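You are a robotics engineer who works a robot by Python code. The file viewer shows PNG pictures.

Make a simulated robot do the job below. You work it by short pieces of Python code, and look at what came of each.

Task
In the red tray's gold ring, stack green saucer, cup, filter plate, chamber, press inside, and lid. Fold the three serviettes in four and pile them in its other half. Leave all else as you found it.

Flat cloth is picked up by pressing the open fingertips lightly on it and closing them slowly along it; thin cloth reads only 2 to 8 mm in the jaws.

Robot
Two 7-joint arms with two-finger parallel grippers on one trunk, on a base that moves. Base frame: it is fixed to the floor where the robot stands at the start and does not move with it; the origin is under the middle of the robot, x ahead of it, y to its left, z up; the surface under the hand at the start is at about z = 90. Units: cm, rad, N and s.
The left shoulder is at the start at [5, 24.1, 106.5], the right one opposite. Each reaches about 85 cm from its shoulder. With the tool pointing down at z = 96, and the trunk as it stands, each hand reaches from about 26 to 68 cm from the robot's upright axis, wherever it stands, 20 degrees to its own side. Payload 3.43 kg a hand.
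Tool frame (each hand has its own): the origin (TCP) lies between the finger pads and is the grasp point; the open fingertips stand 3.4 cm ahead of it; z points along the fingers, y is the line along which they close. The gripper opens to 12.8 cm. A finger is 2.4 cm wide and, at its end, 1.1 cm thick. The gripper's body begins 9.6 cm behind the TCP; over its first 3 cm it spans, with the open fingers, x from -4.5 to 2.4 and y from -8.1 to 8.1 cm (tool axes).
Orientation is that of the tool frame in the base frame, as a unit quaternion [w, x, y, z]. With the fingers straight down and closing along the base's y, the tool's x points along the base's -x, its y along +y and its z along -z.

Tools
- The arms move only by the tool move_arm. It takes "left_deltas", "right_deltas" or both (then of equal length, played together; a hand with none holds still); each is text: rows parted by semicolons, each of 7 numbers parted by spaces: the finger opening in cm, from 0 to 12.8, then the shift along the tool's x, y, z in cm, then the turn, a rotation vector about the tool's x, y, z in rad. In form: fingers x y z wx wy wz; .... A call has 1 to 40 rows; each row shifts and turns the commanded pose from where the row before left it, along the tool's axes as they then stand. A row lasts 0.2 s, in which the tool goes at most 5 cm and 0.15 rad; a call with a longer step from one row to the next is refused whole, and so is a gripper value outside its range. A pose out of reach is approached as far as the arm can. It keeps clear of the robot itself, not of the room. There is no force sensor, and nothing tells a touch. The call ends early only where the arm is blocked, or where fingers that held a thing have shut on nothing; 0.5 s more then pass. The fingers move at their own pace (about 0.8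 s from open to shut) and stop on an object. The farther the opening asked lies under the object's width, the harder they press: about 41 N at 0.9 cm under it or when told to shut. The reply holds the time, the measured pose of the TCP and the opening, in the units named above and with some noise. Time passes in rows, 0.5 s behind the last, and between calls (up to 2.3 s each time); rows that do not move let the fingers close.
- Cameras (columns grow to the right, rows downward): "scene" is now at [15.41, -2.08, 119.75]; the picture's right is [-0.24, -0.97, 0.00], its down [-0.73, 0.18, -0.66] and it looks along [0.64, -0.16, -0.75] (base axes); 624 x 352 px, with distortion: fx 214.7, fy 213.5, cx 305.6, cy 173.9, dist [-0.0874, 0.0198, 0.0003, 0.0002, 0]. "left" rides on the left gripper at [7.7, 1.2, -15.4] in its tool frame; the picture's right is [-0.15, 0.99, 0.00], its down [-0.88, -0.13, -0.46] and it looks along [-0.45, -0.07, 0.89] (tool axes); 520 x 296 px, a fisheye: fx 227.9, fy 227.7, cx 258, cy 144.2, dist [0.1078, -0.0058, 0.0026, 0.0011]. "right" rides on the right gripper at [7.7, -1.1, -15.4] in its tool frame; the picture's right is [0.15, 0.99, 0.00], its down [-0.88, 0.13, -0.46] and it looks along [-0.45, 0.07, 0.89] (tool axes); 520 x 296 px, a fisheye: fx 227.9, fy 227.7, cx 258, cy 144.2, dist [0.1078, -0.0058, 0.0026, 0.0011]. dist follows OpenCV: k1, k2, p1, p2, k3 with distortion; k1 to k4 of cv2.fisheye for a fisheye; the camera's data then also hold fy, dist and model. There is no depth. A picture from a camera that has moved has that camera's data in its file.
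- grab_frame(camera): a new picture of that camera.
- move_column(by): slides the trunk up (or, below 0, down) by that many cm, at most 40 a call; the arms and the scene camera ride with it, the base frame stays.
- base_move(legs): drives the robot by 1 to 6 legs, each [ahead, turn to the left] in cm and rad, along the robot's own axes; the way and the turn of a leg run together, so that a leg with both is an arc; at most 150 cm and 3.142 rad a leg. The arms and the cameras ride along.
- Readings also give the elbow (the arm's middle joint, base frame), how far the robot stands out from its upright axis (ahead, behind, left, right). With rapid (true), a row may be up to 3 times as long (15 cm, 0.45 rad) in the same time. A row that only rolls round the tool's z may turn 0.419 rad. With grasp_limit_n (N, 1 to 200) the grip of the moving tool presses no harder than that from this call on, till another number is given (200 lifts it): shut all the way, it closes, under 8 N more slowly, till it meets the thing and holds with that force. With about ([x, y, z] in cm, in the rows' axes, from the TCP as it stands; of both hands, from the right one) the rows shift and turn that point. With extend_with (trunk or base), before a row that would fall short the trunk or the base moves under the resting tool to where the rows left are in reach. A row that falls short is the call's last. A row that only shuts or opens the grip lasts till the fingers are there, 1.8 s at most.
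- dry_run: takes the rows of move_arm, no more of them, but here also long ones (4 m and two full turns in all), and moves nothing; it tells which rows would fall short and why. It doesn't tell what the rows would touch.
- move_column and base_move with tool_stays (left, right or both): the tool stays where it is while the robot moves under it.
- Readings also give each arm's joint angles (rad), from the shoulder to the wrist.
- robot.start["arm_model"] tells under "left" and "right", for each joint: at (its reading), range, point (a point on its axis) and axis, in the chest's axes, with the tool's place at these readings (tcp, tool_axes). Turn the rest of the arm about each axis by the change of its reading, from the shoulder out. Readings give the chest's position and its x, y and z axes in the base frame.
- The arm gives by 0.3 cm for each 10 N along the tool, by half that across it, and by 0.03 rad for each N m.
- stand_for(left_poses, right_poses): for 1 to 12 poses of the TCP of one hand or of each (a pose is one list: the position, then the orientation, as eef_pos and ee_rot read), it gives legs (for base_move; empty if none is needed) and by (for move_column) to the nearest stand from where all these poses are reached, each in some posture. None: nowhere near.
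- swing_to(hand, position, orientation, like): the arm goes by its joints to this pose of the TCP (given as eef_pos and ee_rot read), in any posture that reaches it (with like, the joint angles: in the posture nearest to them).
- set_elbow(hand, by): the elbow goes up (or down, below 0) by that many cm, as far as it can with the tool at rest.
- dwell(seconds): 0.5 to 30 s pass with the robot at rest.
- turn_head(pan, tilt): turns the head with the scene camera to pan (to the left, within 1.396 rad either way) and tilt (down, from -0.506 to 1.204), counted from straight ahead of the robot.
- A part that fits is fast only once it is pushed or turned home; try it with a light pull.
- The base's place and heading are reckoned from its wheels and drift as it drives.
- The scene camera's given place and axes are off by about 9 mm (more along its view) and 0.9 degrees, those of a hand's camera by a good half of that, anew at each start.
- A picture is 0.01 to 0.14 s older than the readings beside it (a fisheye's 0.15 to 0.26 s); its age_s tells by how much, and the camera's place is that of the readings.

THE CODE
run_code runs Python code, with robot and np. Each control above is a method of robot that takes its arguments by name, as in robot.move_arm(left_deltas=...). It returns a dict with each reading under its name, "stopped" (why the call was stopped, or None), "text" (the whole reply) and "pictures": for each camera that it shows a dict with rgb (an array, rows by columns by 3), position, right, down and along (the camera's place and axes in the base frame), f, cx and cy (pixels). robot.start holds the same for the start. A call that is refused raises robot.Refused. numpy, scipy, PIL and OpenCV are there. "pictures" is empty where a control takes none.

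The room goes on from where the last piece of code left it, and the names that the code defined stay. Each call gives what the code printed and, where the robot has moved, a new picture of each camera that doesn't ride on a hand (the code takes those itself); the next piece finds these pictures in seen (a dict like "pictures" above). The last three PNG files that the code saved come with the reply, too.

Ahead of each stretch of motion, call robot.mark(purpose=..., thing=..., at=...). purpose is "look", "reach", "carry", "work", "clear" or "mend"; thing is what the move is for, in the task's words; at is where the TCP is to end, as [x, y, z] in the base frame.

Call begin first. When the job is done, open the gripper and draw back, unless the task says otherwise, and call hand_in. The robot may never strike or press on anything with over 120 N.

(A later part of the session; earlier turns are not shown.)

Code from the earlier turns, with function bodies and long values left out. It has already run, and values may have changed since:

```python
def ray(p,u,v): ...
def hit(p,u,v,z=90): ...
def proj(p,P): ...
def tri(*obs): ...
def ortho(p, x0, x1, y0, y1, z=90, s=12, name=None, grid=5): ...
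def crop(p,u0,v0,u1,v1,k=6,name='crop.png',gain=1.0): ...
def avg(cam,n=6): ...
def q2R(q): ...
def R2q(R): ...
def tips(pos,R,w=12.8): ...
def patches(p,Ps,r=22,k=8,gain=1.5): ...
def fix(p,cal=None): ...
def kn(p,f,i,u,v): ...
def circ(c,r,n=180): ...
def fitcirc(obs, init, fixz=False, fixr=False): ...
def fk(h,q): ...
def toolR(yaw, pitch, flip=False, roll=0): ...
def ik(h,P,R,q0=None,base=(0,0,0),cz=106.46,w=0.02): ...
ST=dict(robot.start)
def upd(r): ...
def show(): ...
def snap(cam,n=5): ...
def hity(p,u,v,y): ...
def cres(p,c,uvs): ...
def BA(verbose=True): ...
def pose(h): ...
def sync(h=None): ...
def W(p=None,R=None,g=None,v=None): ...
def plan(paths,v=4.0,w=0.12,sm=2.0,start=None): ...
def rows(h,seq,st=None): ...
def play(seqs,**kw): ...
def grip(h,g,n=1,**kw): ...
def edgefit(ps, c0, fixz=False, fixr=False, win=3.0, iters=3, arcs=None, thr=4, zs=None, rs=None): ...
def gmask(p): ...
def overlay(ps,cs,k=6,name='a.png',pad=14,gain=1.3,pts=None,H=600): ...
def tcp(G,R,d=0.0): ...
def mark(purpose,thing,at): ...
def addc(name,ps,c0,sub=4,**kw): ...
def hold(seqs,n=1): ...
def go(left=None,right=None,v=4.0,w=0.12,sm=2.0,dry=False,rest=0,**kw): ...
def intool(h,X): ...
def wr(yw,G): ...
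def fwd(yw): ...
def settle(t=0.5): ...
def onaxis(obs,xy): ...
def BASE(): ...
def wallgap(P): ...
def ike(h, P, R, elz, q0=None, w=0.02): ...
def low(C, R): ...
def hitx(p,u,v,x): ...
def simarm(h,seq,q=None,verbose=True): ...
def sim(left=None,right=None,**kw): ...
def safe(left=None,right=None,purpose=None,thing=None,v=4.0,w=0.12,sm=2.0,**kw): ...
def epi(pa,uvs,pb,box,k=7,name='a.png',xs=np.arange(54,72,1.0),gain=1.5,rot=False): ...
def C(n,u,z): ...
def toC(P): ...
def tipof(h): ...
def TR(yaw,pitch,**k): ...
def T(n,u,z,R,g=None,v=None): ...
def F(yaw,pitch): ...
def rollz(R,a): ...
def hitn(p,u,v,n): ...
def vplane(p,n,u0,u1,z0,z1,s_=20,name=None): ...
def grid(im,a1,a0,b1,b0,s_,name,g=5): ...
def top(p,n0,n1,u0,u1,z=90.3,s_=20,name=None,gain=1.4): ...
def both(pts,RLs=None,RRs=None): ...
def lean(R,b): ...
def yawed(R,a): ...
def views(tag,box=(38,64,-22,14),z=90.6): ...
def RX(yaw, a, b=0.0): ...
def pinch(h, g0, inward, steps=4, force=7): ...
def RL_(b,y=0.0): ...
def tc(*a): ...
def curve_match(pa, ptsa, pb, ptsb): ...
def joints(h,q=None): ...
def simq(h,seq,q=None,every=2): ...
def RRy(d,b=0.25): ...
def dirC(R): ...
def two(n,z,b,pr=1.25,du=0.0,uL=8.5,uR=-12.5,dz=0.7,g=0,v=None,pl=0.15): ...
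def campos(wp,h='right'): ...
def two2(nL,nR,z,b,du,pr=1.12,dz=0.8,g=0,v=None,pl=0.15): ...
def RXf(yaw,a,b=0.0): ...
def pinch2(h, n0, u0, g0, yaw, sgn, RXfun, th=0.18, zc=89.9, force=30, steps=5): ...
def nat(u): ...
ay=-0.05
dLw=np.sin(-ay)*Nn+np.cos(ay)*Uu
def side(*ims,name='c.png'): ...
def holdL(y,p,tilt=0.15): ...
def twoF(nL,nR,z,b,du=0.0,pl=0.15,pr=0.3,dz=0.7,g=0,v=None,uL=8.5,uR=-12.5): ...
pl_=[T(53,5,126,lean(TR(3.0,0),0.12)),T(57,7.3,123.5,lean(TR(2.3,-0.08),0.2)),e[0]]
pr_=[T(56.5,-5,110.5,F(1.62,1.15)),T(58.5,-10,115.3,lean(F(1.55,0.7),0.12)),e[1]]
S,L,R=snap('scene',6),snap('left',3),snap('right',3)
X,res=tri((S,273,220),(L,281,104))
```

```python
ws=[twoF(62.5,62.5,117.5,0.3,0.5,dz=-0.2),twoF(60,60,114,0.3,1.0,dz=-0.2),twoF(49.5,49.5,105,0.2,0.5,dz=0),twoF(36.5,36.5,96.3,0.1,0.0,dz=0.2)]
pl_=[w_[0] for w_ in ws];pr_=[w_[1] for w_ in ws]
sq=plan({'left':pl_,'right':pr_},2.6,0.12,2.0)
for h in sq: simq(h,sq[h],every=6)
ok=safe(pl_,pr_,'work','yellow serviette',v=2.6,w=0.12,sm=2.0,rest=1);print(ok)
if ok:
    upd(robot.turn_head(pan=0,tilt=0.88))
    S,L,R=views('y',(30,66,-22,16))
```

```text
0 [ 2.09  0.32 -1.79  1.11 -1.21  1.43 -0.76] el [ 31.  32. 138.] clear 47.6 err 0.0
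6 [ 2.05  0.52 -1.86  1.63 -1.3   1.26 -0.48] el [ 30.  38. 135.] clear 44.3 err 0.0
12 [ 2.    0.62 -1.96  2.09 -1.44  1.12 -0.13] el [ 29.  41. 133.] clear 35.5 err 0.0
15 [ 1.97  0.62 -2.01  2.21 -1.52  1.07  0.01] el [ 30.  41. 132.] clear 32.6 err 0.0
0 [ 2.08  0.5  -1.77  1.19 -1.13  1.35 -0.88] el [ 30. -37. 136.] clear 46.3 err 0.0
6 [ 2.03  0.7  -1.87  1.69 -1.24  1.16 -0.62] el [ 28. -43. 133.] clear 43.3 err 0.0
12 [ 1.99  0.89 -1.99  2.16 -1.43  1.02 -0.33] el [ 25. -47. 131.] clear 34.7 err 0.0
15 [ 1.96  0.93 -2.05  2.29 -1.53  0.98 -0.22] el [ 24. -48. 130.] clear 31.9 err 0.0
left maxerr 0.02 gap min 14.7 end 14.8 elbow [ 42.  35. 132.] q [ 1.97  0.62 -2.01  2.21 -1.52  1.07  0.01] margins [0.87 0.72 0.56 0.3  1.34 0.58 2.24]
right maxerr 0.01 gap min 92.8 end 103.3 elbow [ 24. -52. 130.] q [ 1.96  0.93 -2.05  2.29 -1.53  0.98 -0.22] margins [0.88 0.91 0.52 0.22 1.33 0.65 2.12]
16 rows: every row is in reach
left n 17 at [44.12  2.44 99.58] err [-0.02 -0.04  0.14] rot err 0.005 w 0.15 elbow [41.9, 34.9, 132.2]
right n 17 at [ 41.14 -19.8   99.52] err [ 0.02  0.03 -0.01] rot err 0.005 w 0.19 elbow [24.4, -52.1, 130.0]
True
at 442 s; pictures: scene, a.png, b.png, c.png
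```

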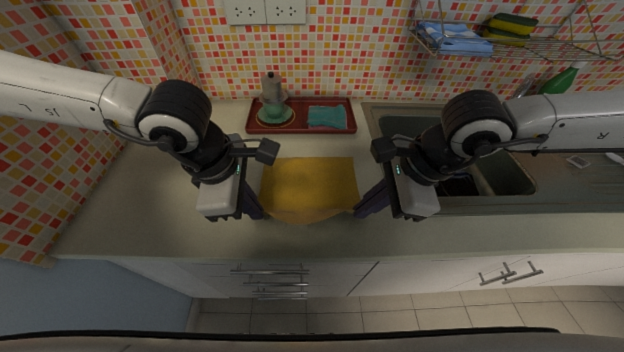

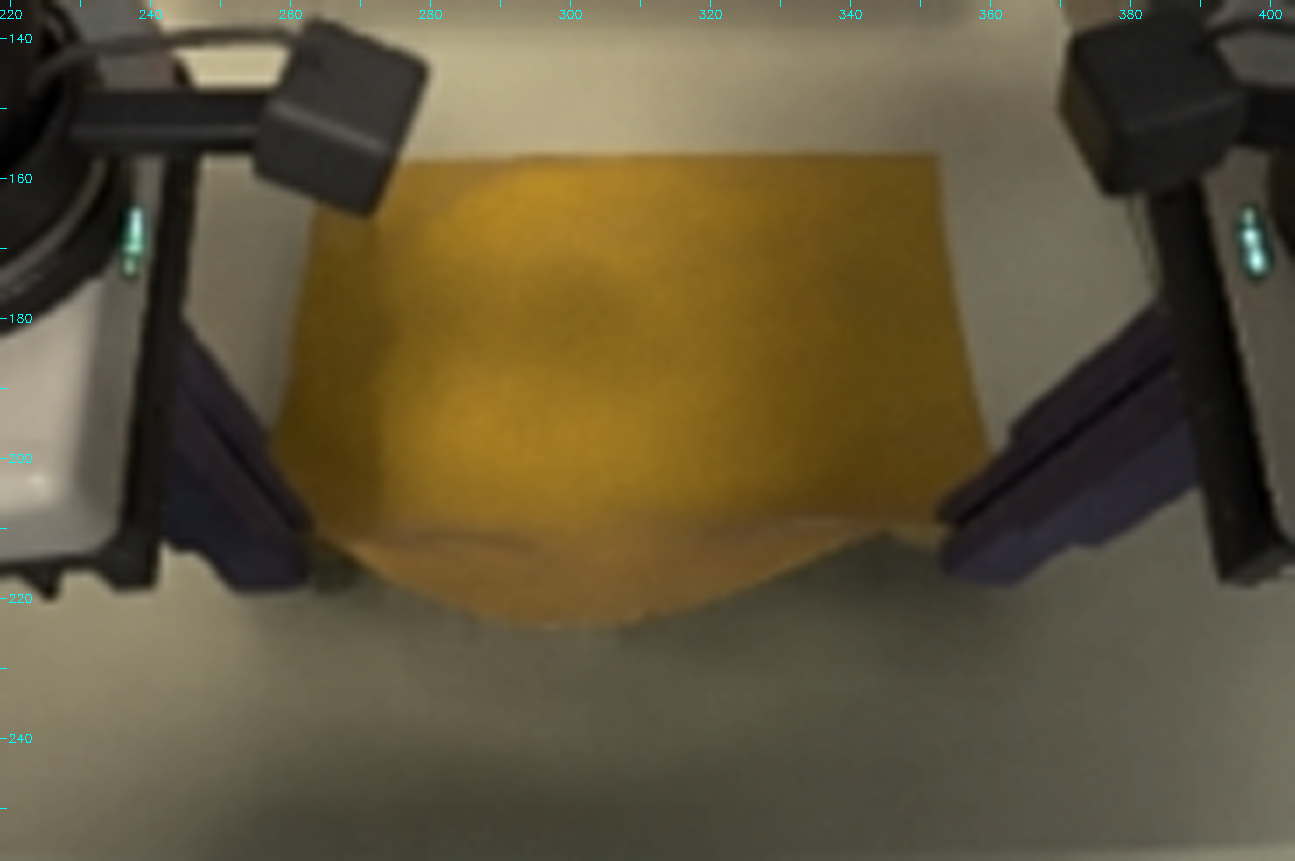

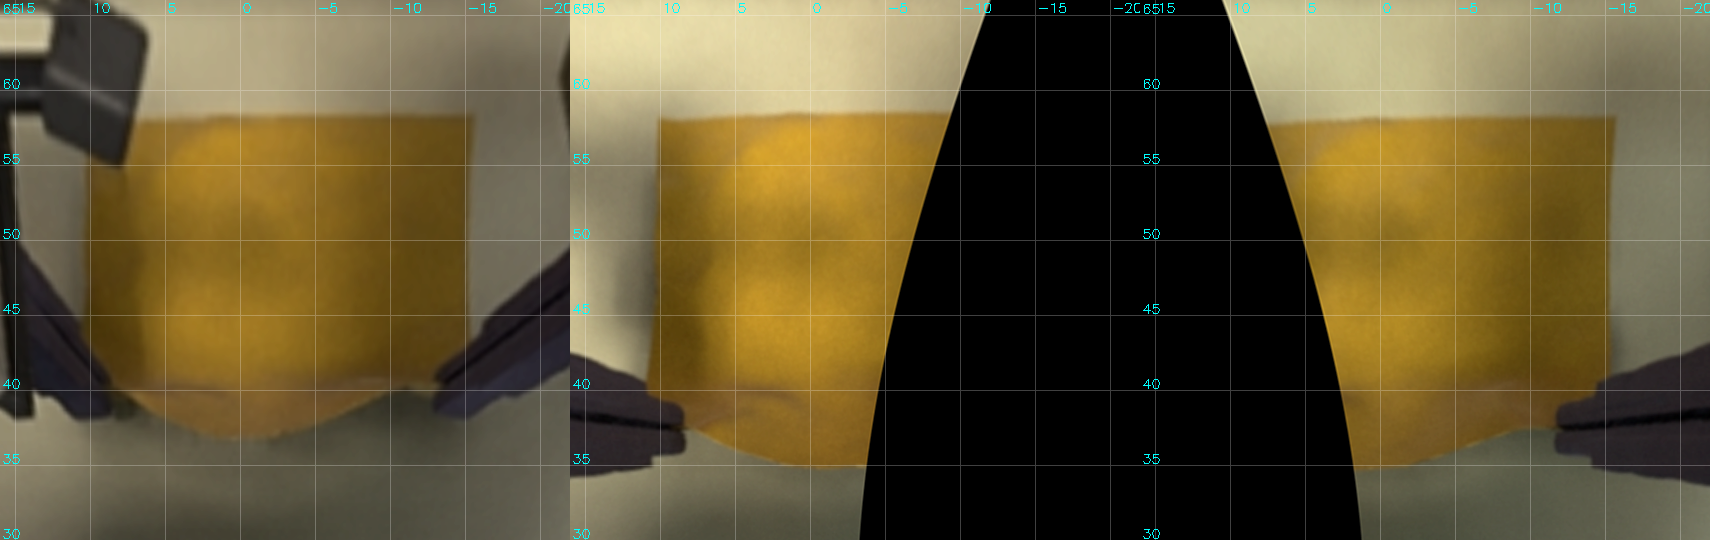

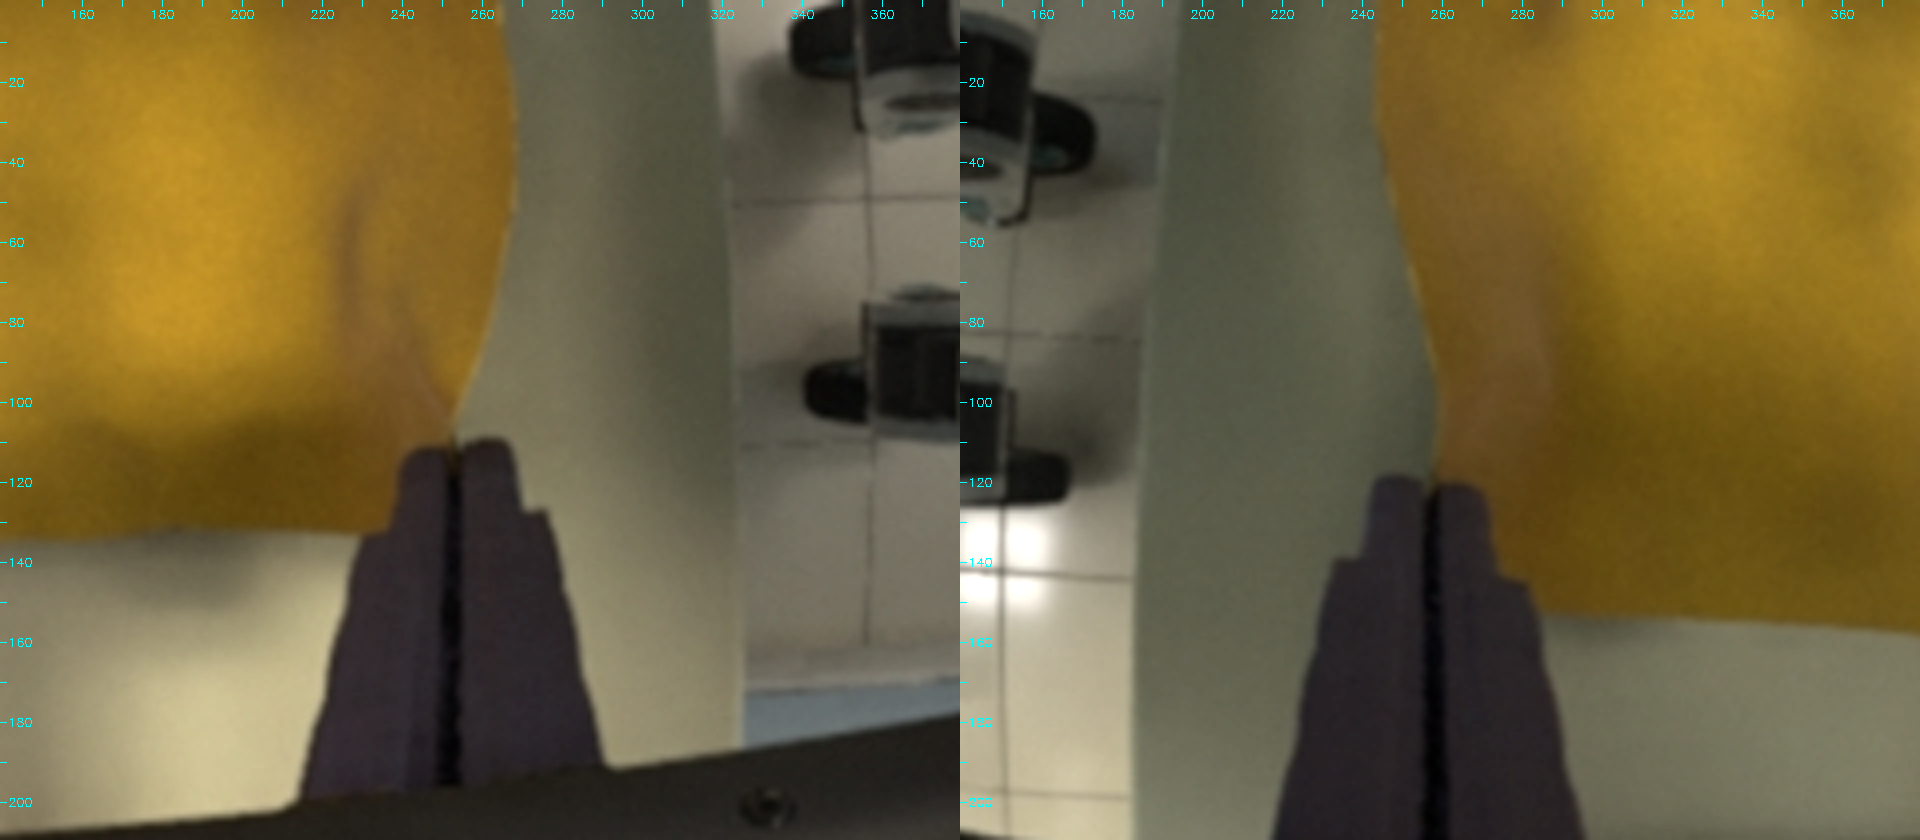

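```python
kw=dict(uL=8.8,uR=-12.8)
ws=[twoF(43.8,44,99.9,0.0,-0.3,dz=0.1,**kw),twoF(51.6,51.9,97.9,-0.12,-0.6,dz=0.1,**kw),twoF(55.0,55.3,92.4,-0.25,-0.7,dz=0.1,**kw)]
pl_=[w_[0] for w_ in ws];pr_=[w_[1] for w_ in ws]
ok=safe(pl_,pr_,'work','yellow serviette',v=2.4,w=0.12,sm=2.0,rest=1);print(ok)
if ok: S,L,R=views('y',(38,66,-22,16))
```

```text
left maxerr 0.01 gap min 14.7 end 28.3 elbow [ 46.  20. 124.] q [ 1.61  0.16 -1.9   0.79 -1.05  1.49 -0.94] margins [1.01 0.56 0.58 0.33 1.36 0.51 2.06]
right maxerr 0.03 gap min 89.1 end 89.1 elbow [ 37. -40. 124.] q [ 1.62  0.37 -1.92  0.9  -0.94  1.41 -1.06] margins [0.99 0.77 0.51 0.25 1.37 0.59 1.94]
12 rows: every row is in reach
left n 13 at [63.56 -0.55 95.67] err [-0.02 -0.    0.11] rot err 0.011 w 0.15 elbow [46.4, 20.7, 123.5]
right n 13 at [ 60.75 -23.55  95.51] err [ 0.02 -0.07 -0.05] rot err 0.005 w 0.19 elbow [36.8, -39.6, 123.7]
True
at 445 s; pictures: scene, a.png, b.png, c.png
```

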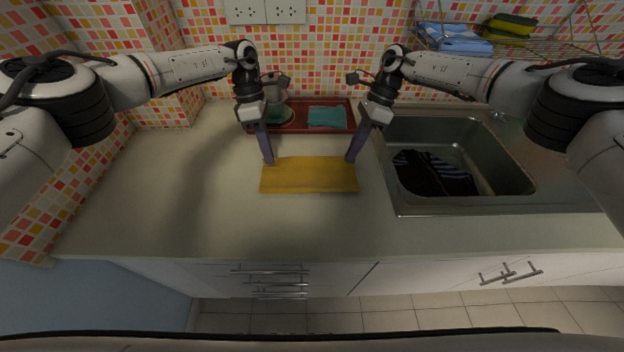

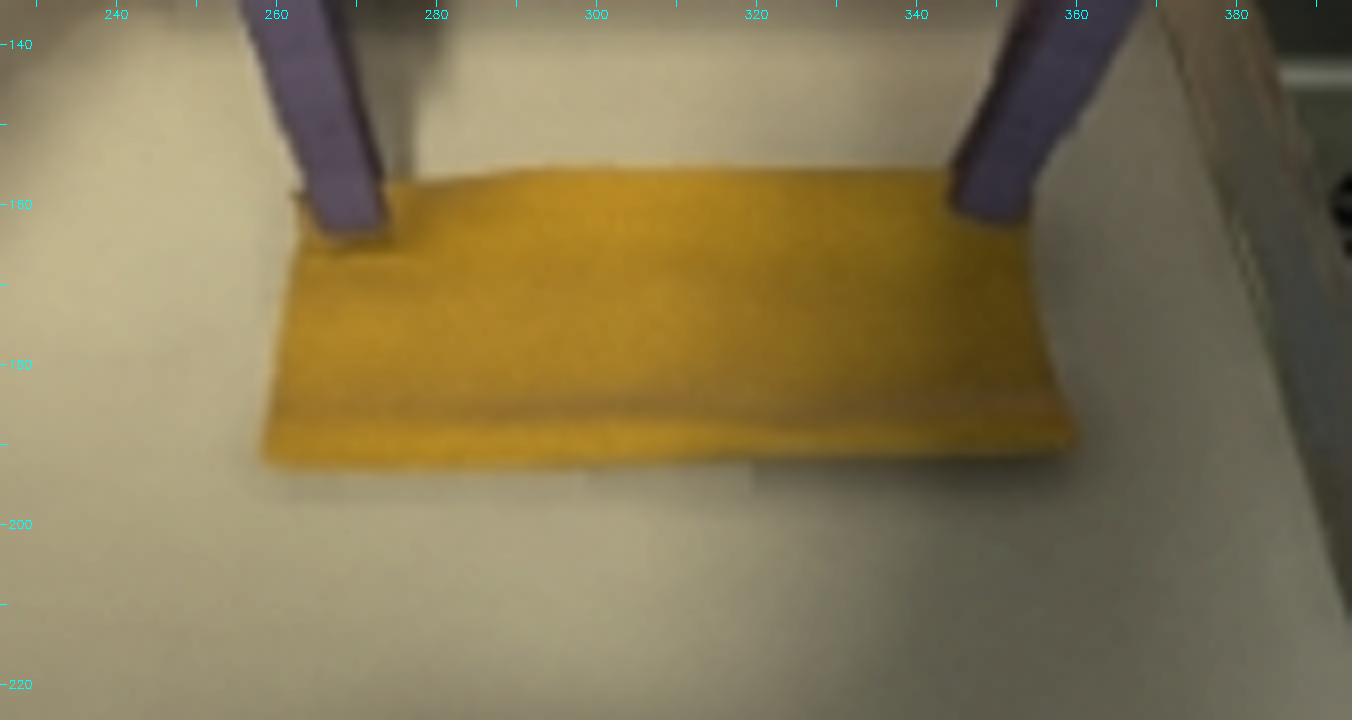

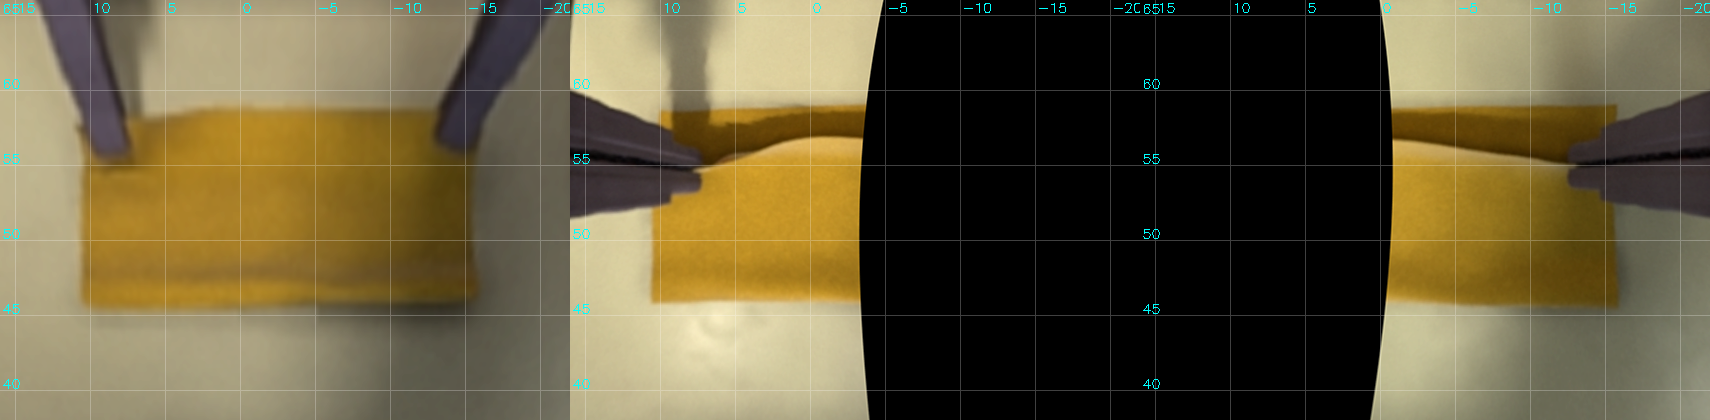

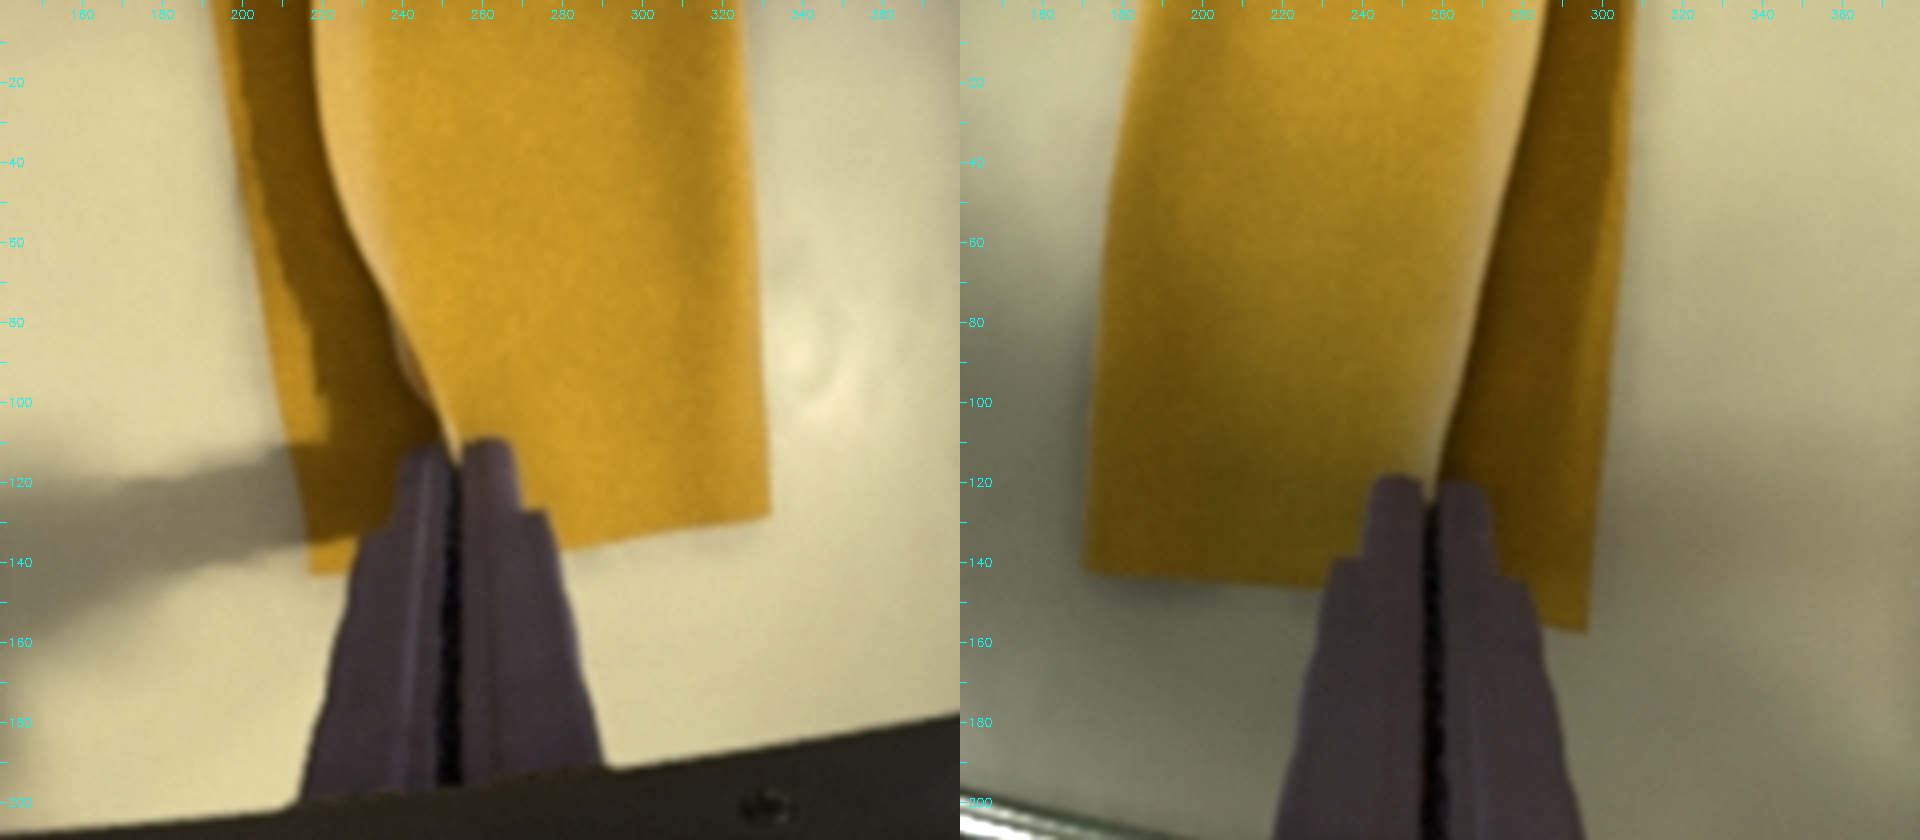

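```python
e=twoF(56.0,56.3,96.5,-0.22,-0.7,dz=0.1,g=2.2,**kw)
pl_=[e[0],T(57,16,100.5,lean(F(-1.3,0.3),-0.1),2.2),T(60,26,102,F(-0.8,0.45),2.2)]
pr_=[e[1],T(55,-5,99.5,lean(F(0.9,0.2),-0.08),3.7),T(52.2,7.5,97,RXf(0,0.0),3.7)]
sq=plan({'left':pl_,'right':pr_},4,0.14,2.0)
print([round(float(np.linalg.norm(campos({'p':a[0],'R':a[1]},'left')-campos({'p':b[0],'R':b[1]},'right'))),1) for a,b in zip(sq['left'],sq['right'])])
for h in sq: simq(h,sq[h],every=5)
print(sim(pl_,pr_,v=4,w=0.14,sm=2.0));r=go(pl_,pr_,4,0.14,2.0,dry=True)
```

```text
[9.5, 9.5, 9.6, 9.7, 10.0, 10.3, 10.7, 11.3, 12.1, 13.0, 14.1, 15.2, 16.4, 17.3, 17.6]
0 [ 1.62  0.16 -1.88  0.79 -1.06  1.51 -0.93] el [ 36.  27. 124.] clear 29.3 err 0.0
5 [ 1.77  0.49 -1.86  1.14 -1.07  1.37 -0.76] el [ 33.  37. 128.] clear 35.7 err 0.0
10 [ 1.84  0.78 -1.89  1.37 -1.16  1.17 -0.5 ] el [ 28.  44. 129.] clear 36.5 err 0.0
14 [ 1.87  0.91 -1.92  1.46 -1.23  1.06 -0.33] el [ 25.  47. 128.] clear 36.3 err 0.0
0 [ 1.64  0.38 -1.92  0.91 -0.95  1.42 -1.06] el [ 35. -34. 124.] clear 28.5 err 0.0
5 [ 1.88  0.33 -2.02  1.26 -1.04  1.2  -0.24] el [ 34. -32. 131.] clear 35.3 err 0.0
10 [ 1.93 -0.01 -2.12  1.14 -0.99  1.2   0.57] el [ 34. -22. 133.] clear 35.0 err 0.0
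14 [ 1.88 -0.24 -2.16  0.89 -0.9   1.3   0.94] el [ 34. -15. 131.] clear 34.0 err 0.0
left maxerr 0.01 gap min 8.0 end 8.0 elbow [ 38.  42. 128.] q [ 1.87  0.91 -1.92  1.46 -1.23  1.06 -0.33] margins [1.09 0.56 0.65 0.76 1.63 0.49 2.07]
right maxerr 0.02 gap min 70.6 end 70.6 elbow [ 38. -21. 131.] q [ 1.88 -0.24 -2.16  0.89 -0.9   1.3   0.94] margins [1.03 0.16 0.41 0.85 1.81 0.58 1.95]
False
15 rows: every row is in reach
at 445 s; pictures: scene
```

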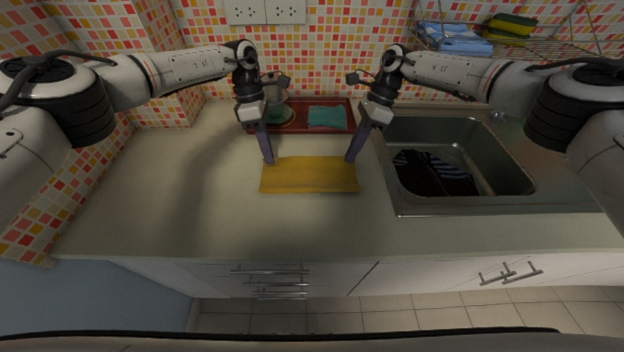

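```python
pl_=[e[0],T(59,16,100.5,lean(F(-1.1,0.2),0.0),2.2),T(66,27.5,102.5,F(-0.25,0.35),2.2)]
sq=plan({'left':pl_,'right':pr_},4,0.14,2.0)
print([round(float(np.linalg.norm(campos({'p':a[0],'R':a[1]},'left')-campos({'p':b[0],'R':b[1]},'right'))),1) for a,b in zip(sq['left'],sq['right'])])
print([round(float(np.linalg.norm((a[0]-11*a[1][:,2])-(b[0]-11*b[1][:,2]))),1) for a,b in zip(sq['left'],sq['right'])])
ok=sim(pl_,pr_,v=4,w=0.14,sm=2.0);r=go(pl_,pr_,4,0.14,2.0,dry=True)
if ok and 'every row' in r['text']:
    mark('clear','yellow serviette',pl_[-1]['p'])
    grip(['left','right'],2.2,2)
    mark('reach','yellow serviette',pr_[-1]['p'])
    go(pl_,pr_,4,0.14,2.0,rest=1)
    S,L,R=views('y',(38,66,-22,16))
```

```text
[9.5, 9.5, 9.3, 9.1, 9.0, 8.9, 9.2, 9.9, 11.1, 12.5, 14.2, 15.9, 17.8, 19.2, 19.7]
[28.0, 28.0, 27.8, 27.6, 27.2, 26.7, 26.1, 25.7, 25.3, 24.9, 24.5, 24.2, 23.8, 23.6, 23.5]
left maxerr 0.01 gap min 14.0 end 14.0 elbow [ 42.  36. 131.] q [ 1.93  0.65 -2.05  1.2  -1.29  1.1   0.24] margins [1.04 0.56 0.51 0.76 1.57 0.5  2.07]
right maxerr 0.02 gap min 70.6 end 70.6 elbow [ 38. -21. 131.] q [ 1.88 -0.24 -2.16  0.89 -0.9   1.3   0.94] margins [1.03 0.16 0.41 0.85 1.81 0.58 1.95]
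15 rows: every row is in reach
left n 2 at [63.56 -0.56 95.64] err [-0.02 -0.01  0.08] rot err 0.010 w 2.17 elbow [46.4, 20.6, 123.4]
right n 2 at [ 60.76 -23.56  95.49] err [ 0.03 -0.08 -0.07] rot err 0.005 w 2.17 elbow [36.8, -39.5, 123.7]
left n 16 at [ 75.07  17.37 105.58] err [-0.05  0.12 -0.11] rot err 0.010 w 2.17 elbow [41.9, 35.8, 130.8]
right n 16 at [ 59.91  -1.19 100.41] err [ 0.06 -0.03  0.01] rot err 0.000 w 3.69 elbow [38.6, -21.4, 130.4]
at 449 s; pictures: scene, a.png, b.png, c.png
```

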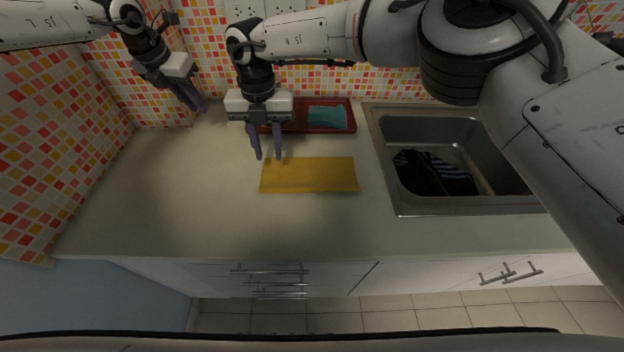

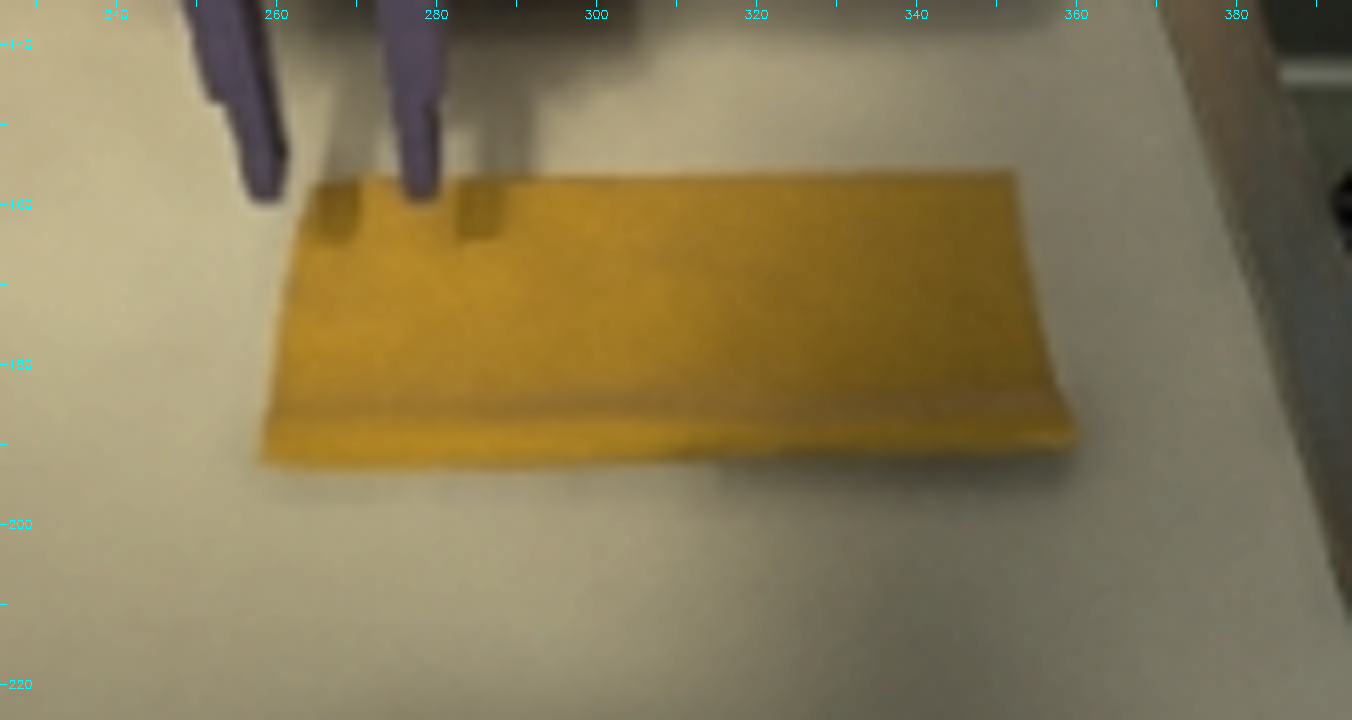

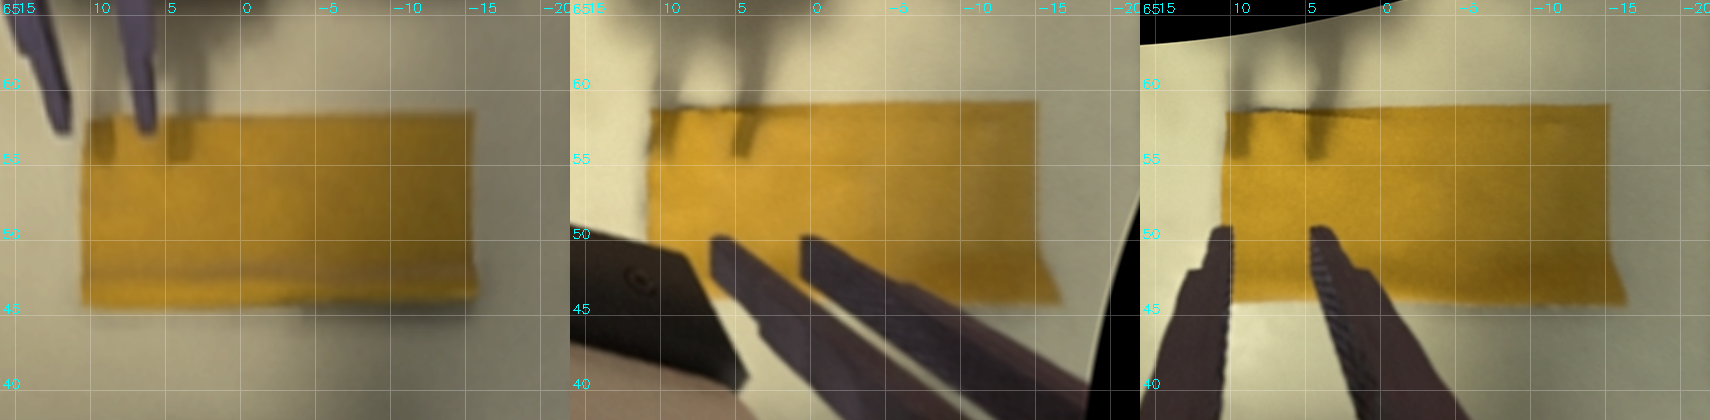

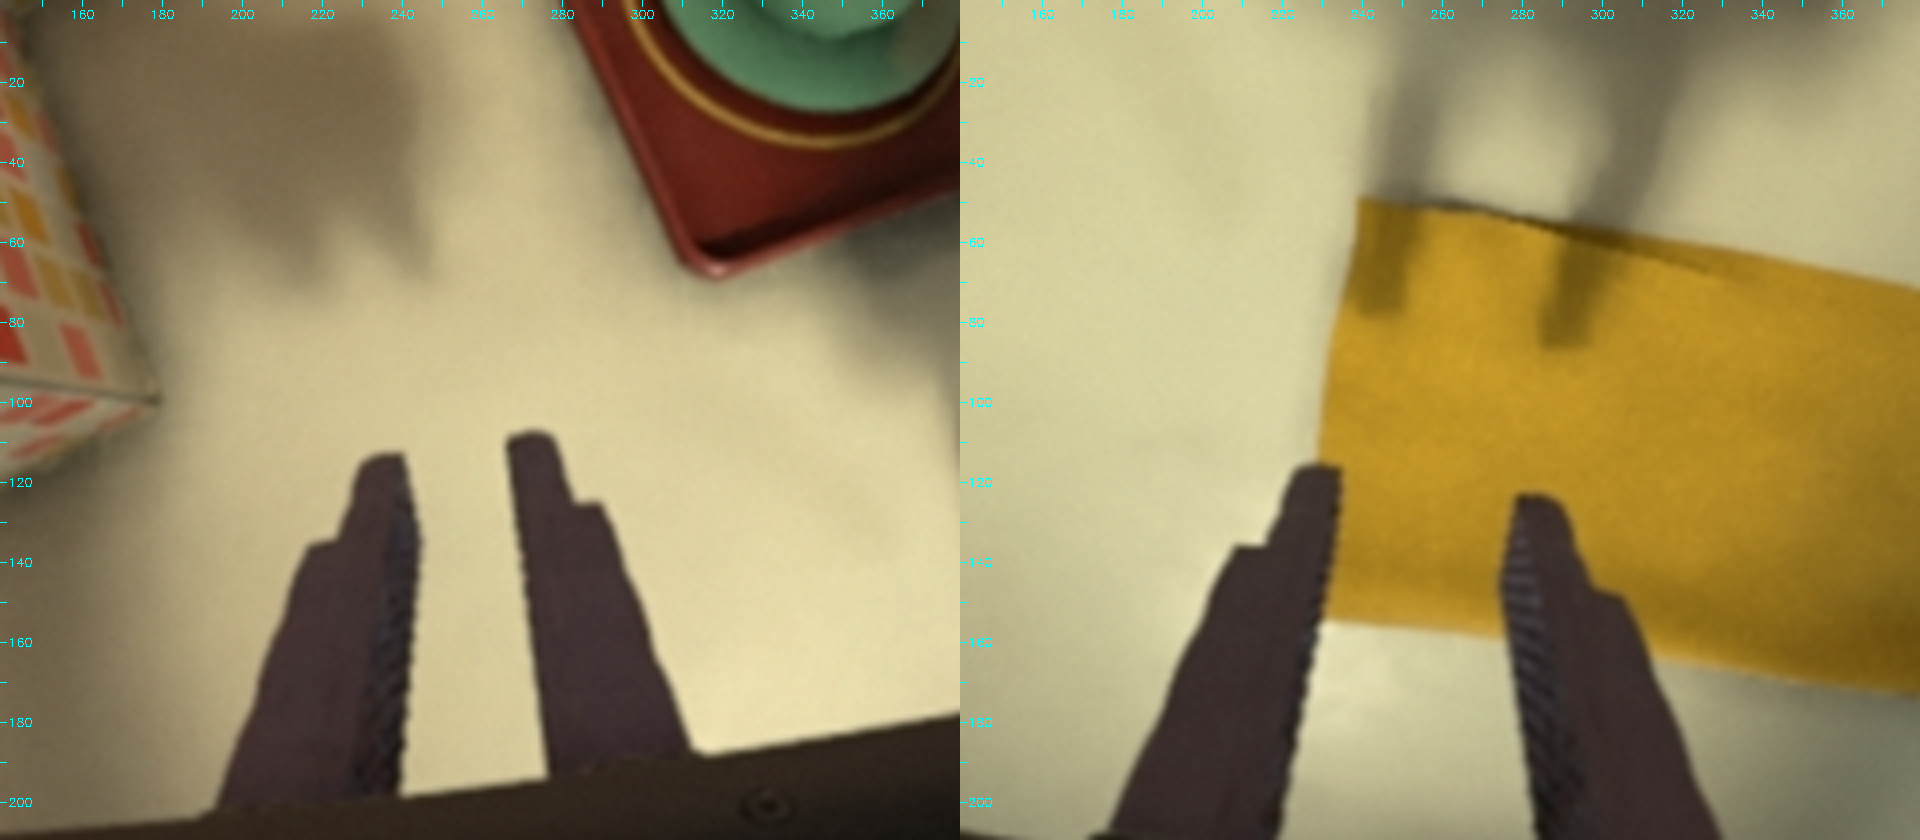

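```python
R=snap('right',8);S=snap('scene',8)
side(top(R,44,61,5,14,90.3,50,None,1.2),top(S,44,61,5,14,90.3,50,None,1.4),top(R,44,61,-19,-10,90.3,50,None,1.4),name='a.png')
print(dLw,ay)
```

```text
[0.18296351 0.98311971 0.        ] -0.05
at 449 s; pictures: a.png
```

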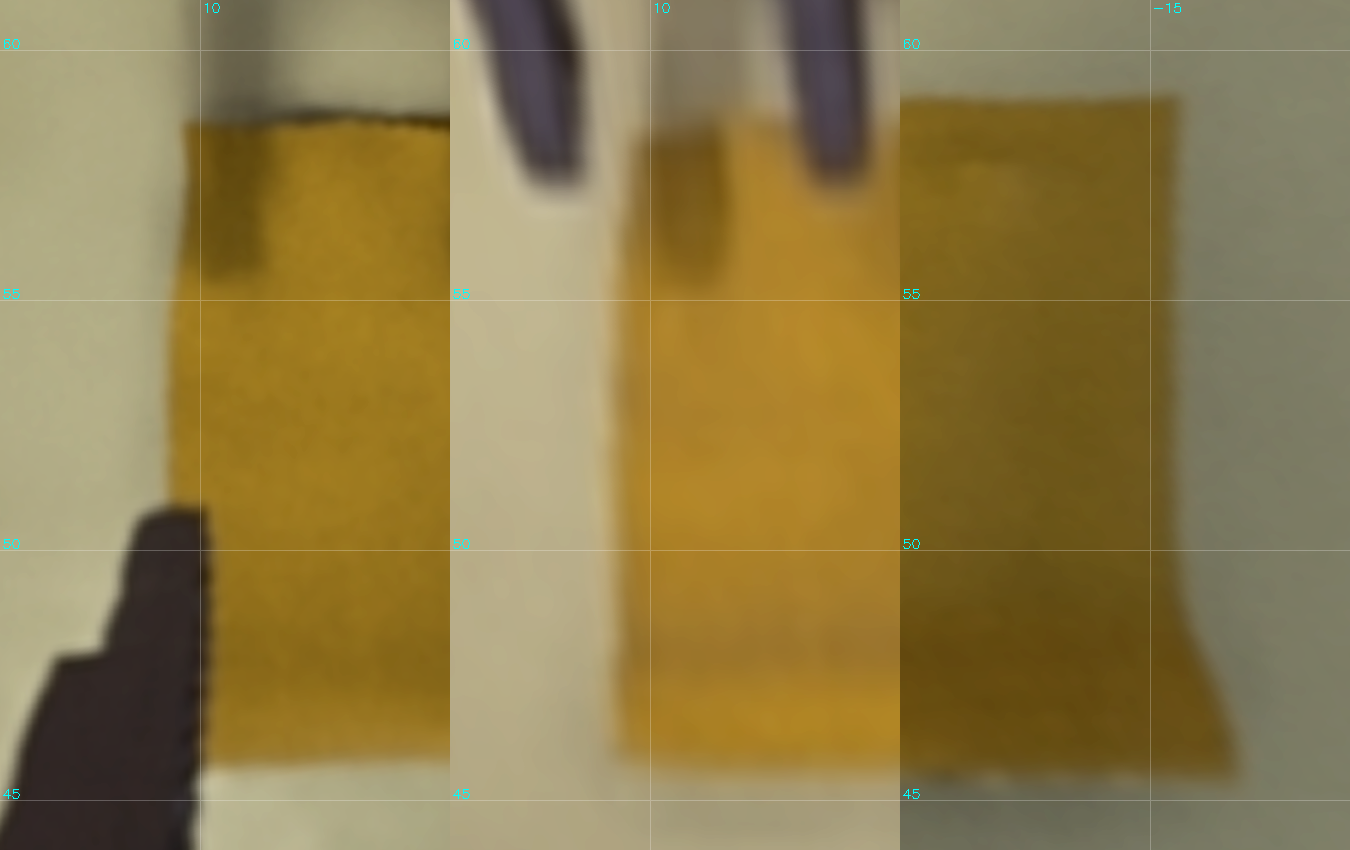

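```python
mark('reach','yellow serviette',C(52.3,9.35,93.3))
go(right=[T(52.3,9.35,92.0,RXf(-0.02,-0.03),3.7,3.0)],sm=1,rest=0)
pinch2('right',52.3,9.35,3.7,-0.02,1,RXf)
print(ST['right_width'],toC(tipof('right')).round(2))
S,L,R=views('y',(38,66,-22,16))
```

```text
right n 3 at [60.31  0.66 95.34] err [ 0.09 -0.1  -0.06] rot err 0.006 w 3.69 elbow [39.2, -19.7, 122.2]
right n 5 at [60.26  0.76 93.49] err [ 0.04 -0.02  0.19] rot err 0.004 w 3.69 elbow [39.0, -19.1, 121.1]
right n 8 at [60.1  -0.67 93.52] err [ 0.1  -0.05  0.23] rot err 0.005 w 0.23 elbow [39.0, -19.1, 121.3]
0.23 [52.38  7.7  90.14]
at 459 s; pictures: scene, a.png, b.png, c.png
```

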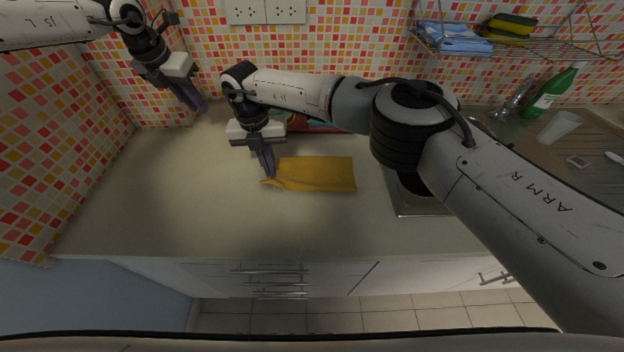

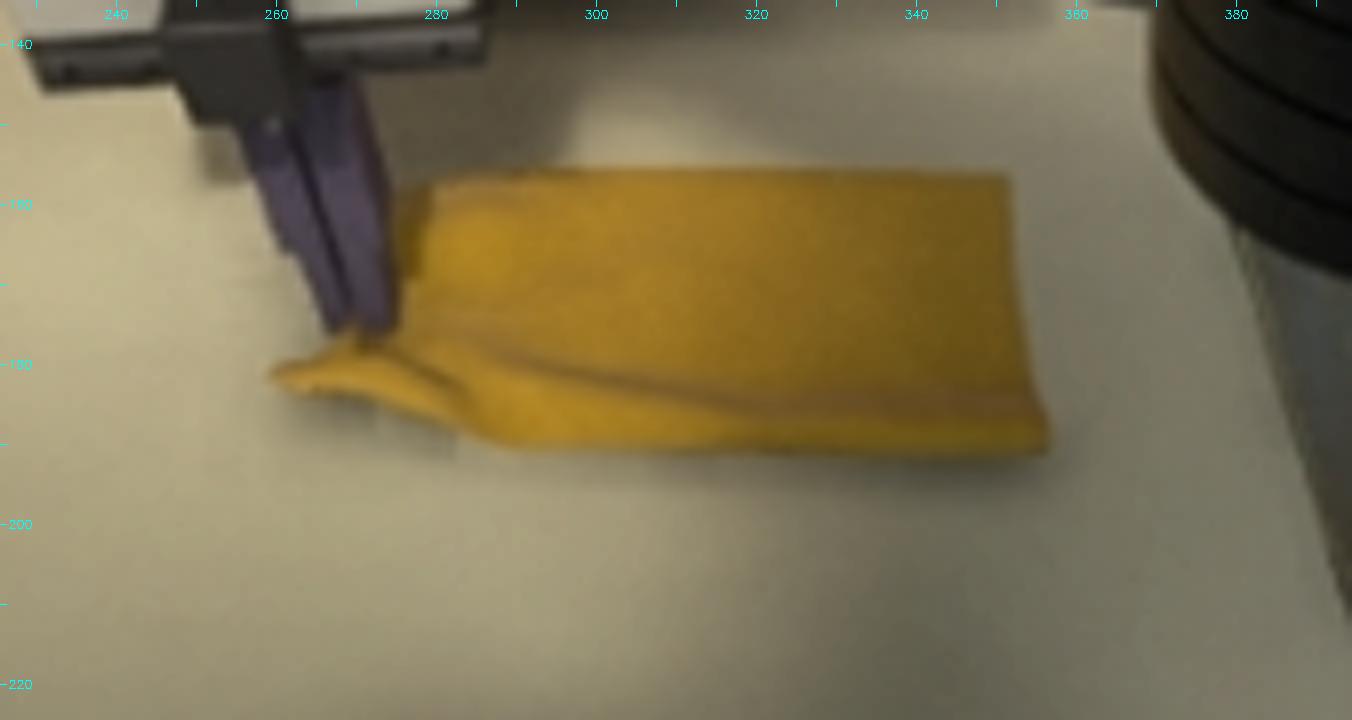

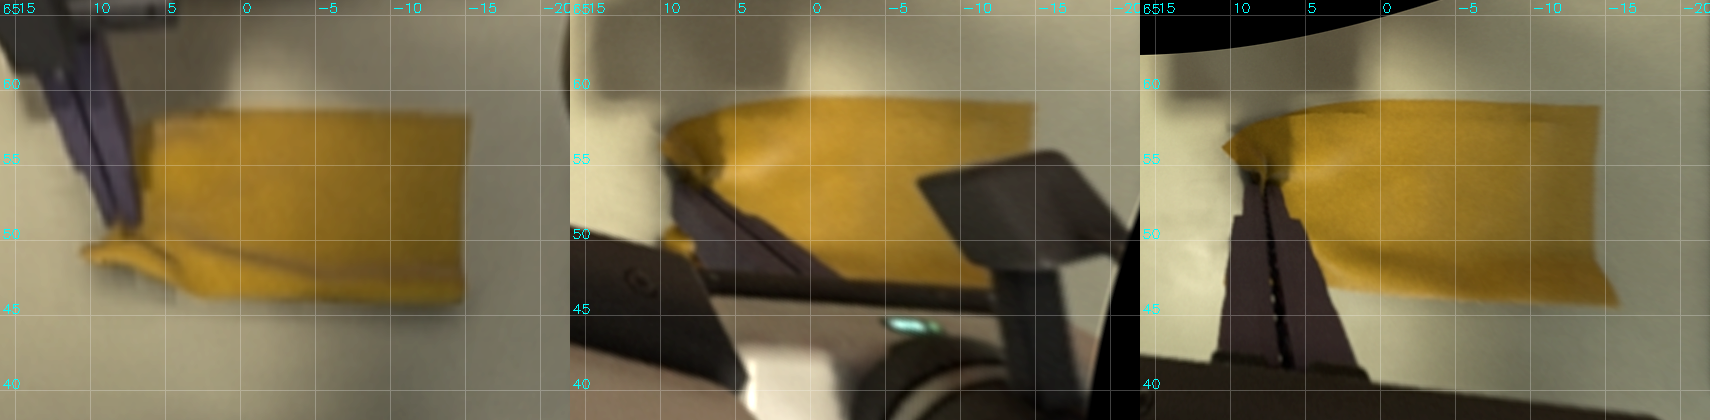

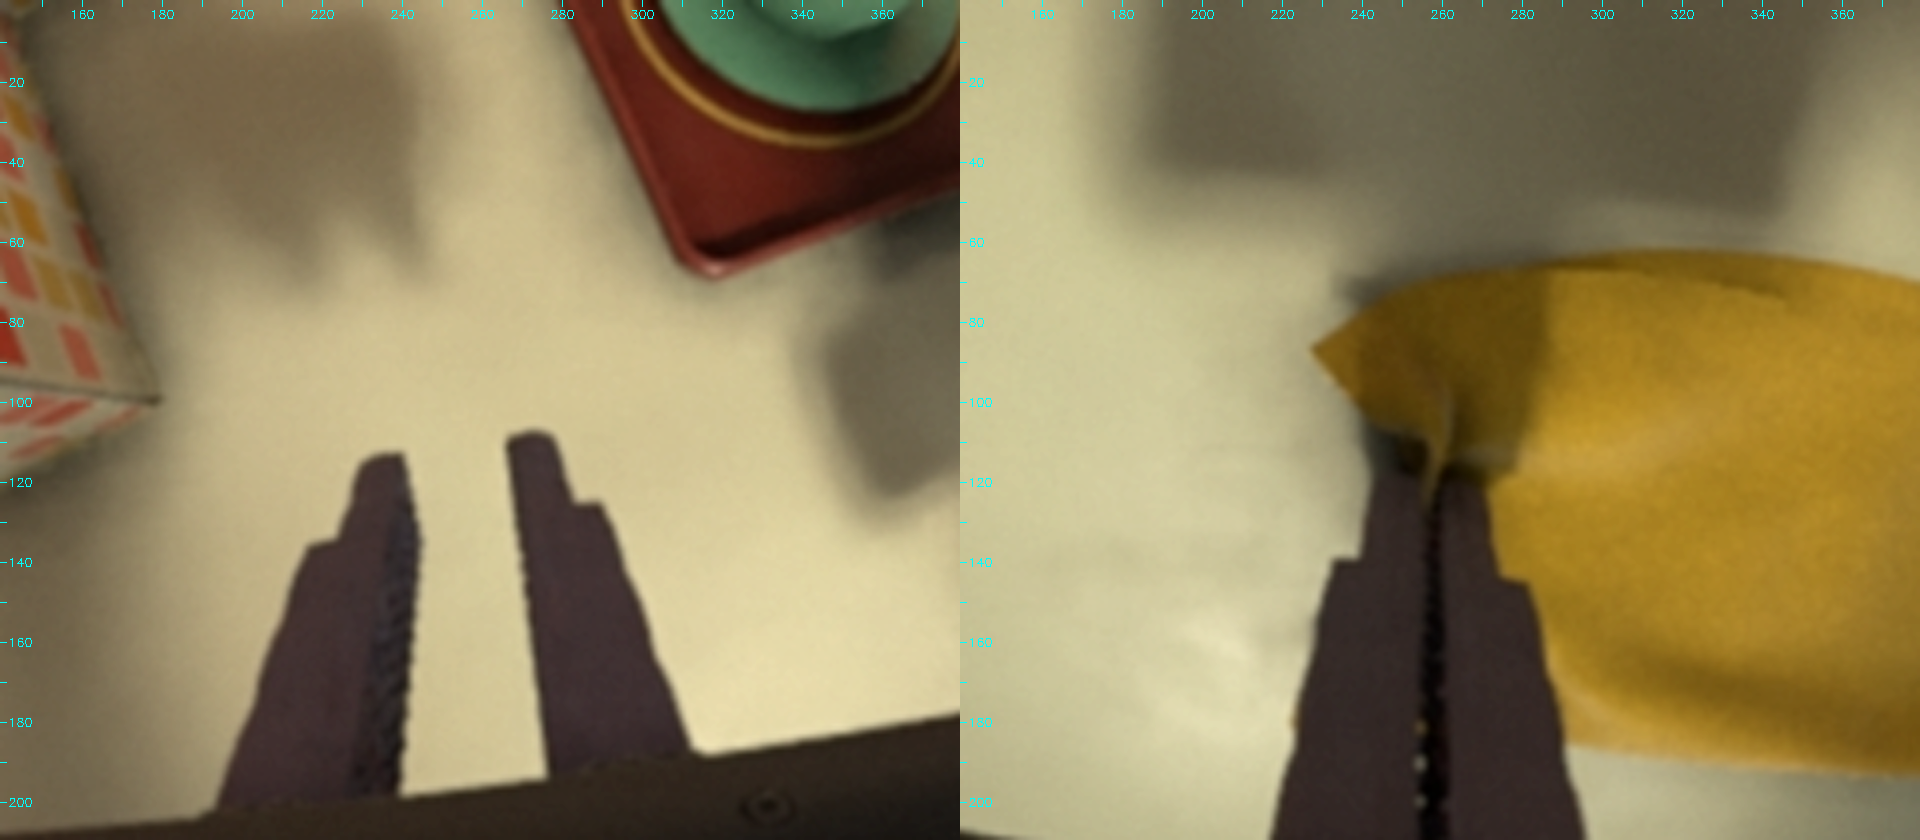

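```python
pa=[T(52.4,6.9,93.3,RXf(-0.02,-0.05),0),T(52.5,3.5,97.0,RXf(-0.02,0.1),0),T(52.5,-1.8,98.8,RXf(-0.02,0.3),0),T(52.5,-7.6,96.8,RXf(-0.02,0.55),0)]
print(safe(None,pa,'work','yellow serviette',v=2.4,w=0.12,sm=2.0,rest=1))
S,L,R=views('y',(38,66,-22,16))
```

```text
right maxerr 0.02 gap min 69.2 end 97.6 elbow [ 31. -47. 120.] q [ 1.44  0.68 -1.48  1.5  -1.28  1.18  0.75] margins [1.33 0.13 0.8  0.68 1.37 0.51 1.93]
12 rows: every row is in reach
right n 13 at [ 57.92 -17.93  99.7 ] err [ 0.06 -0.01  0.  ] rot err 0.007 w 0.23 elbow [31.4, -47.3, 119.8]
True
at 462 s; pictures: scene, a.png, b.png, c.png
```

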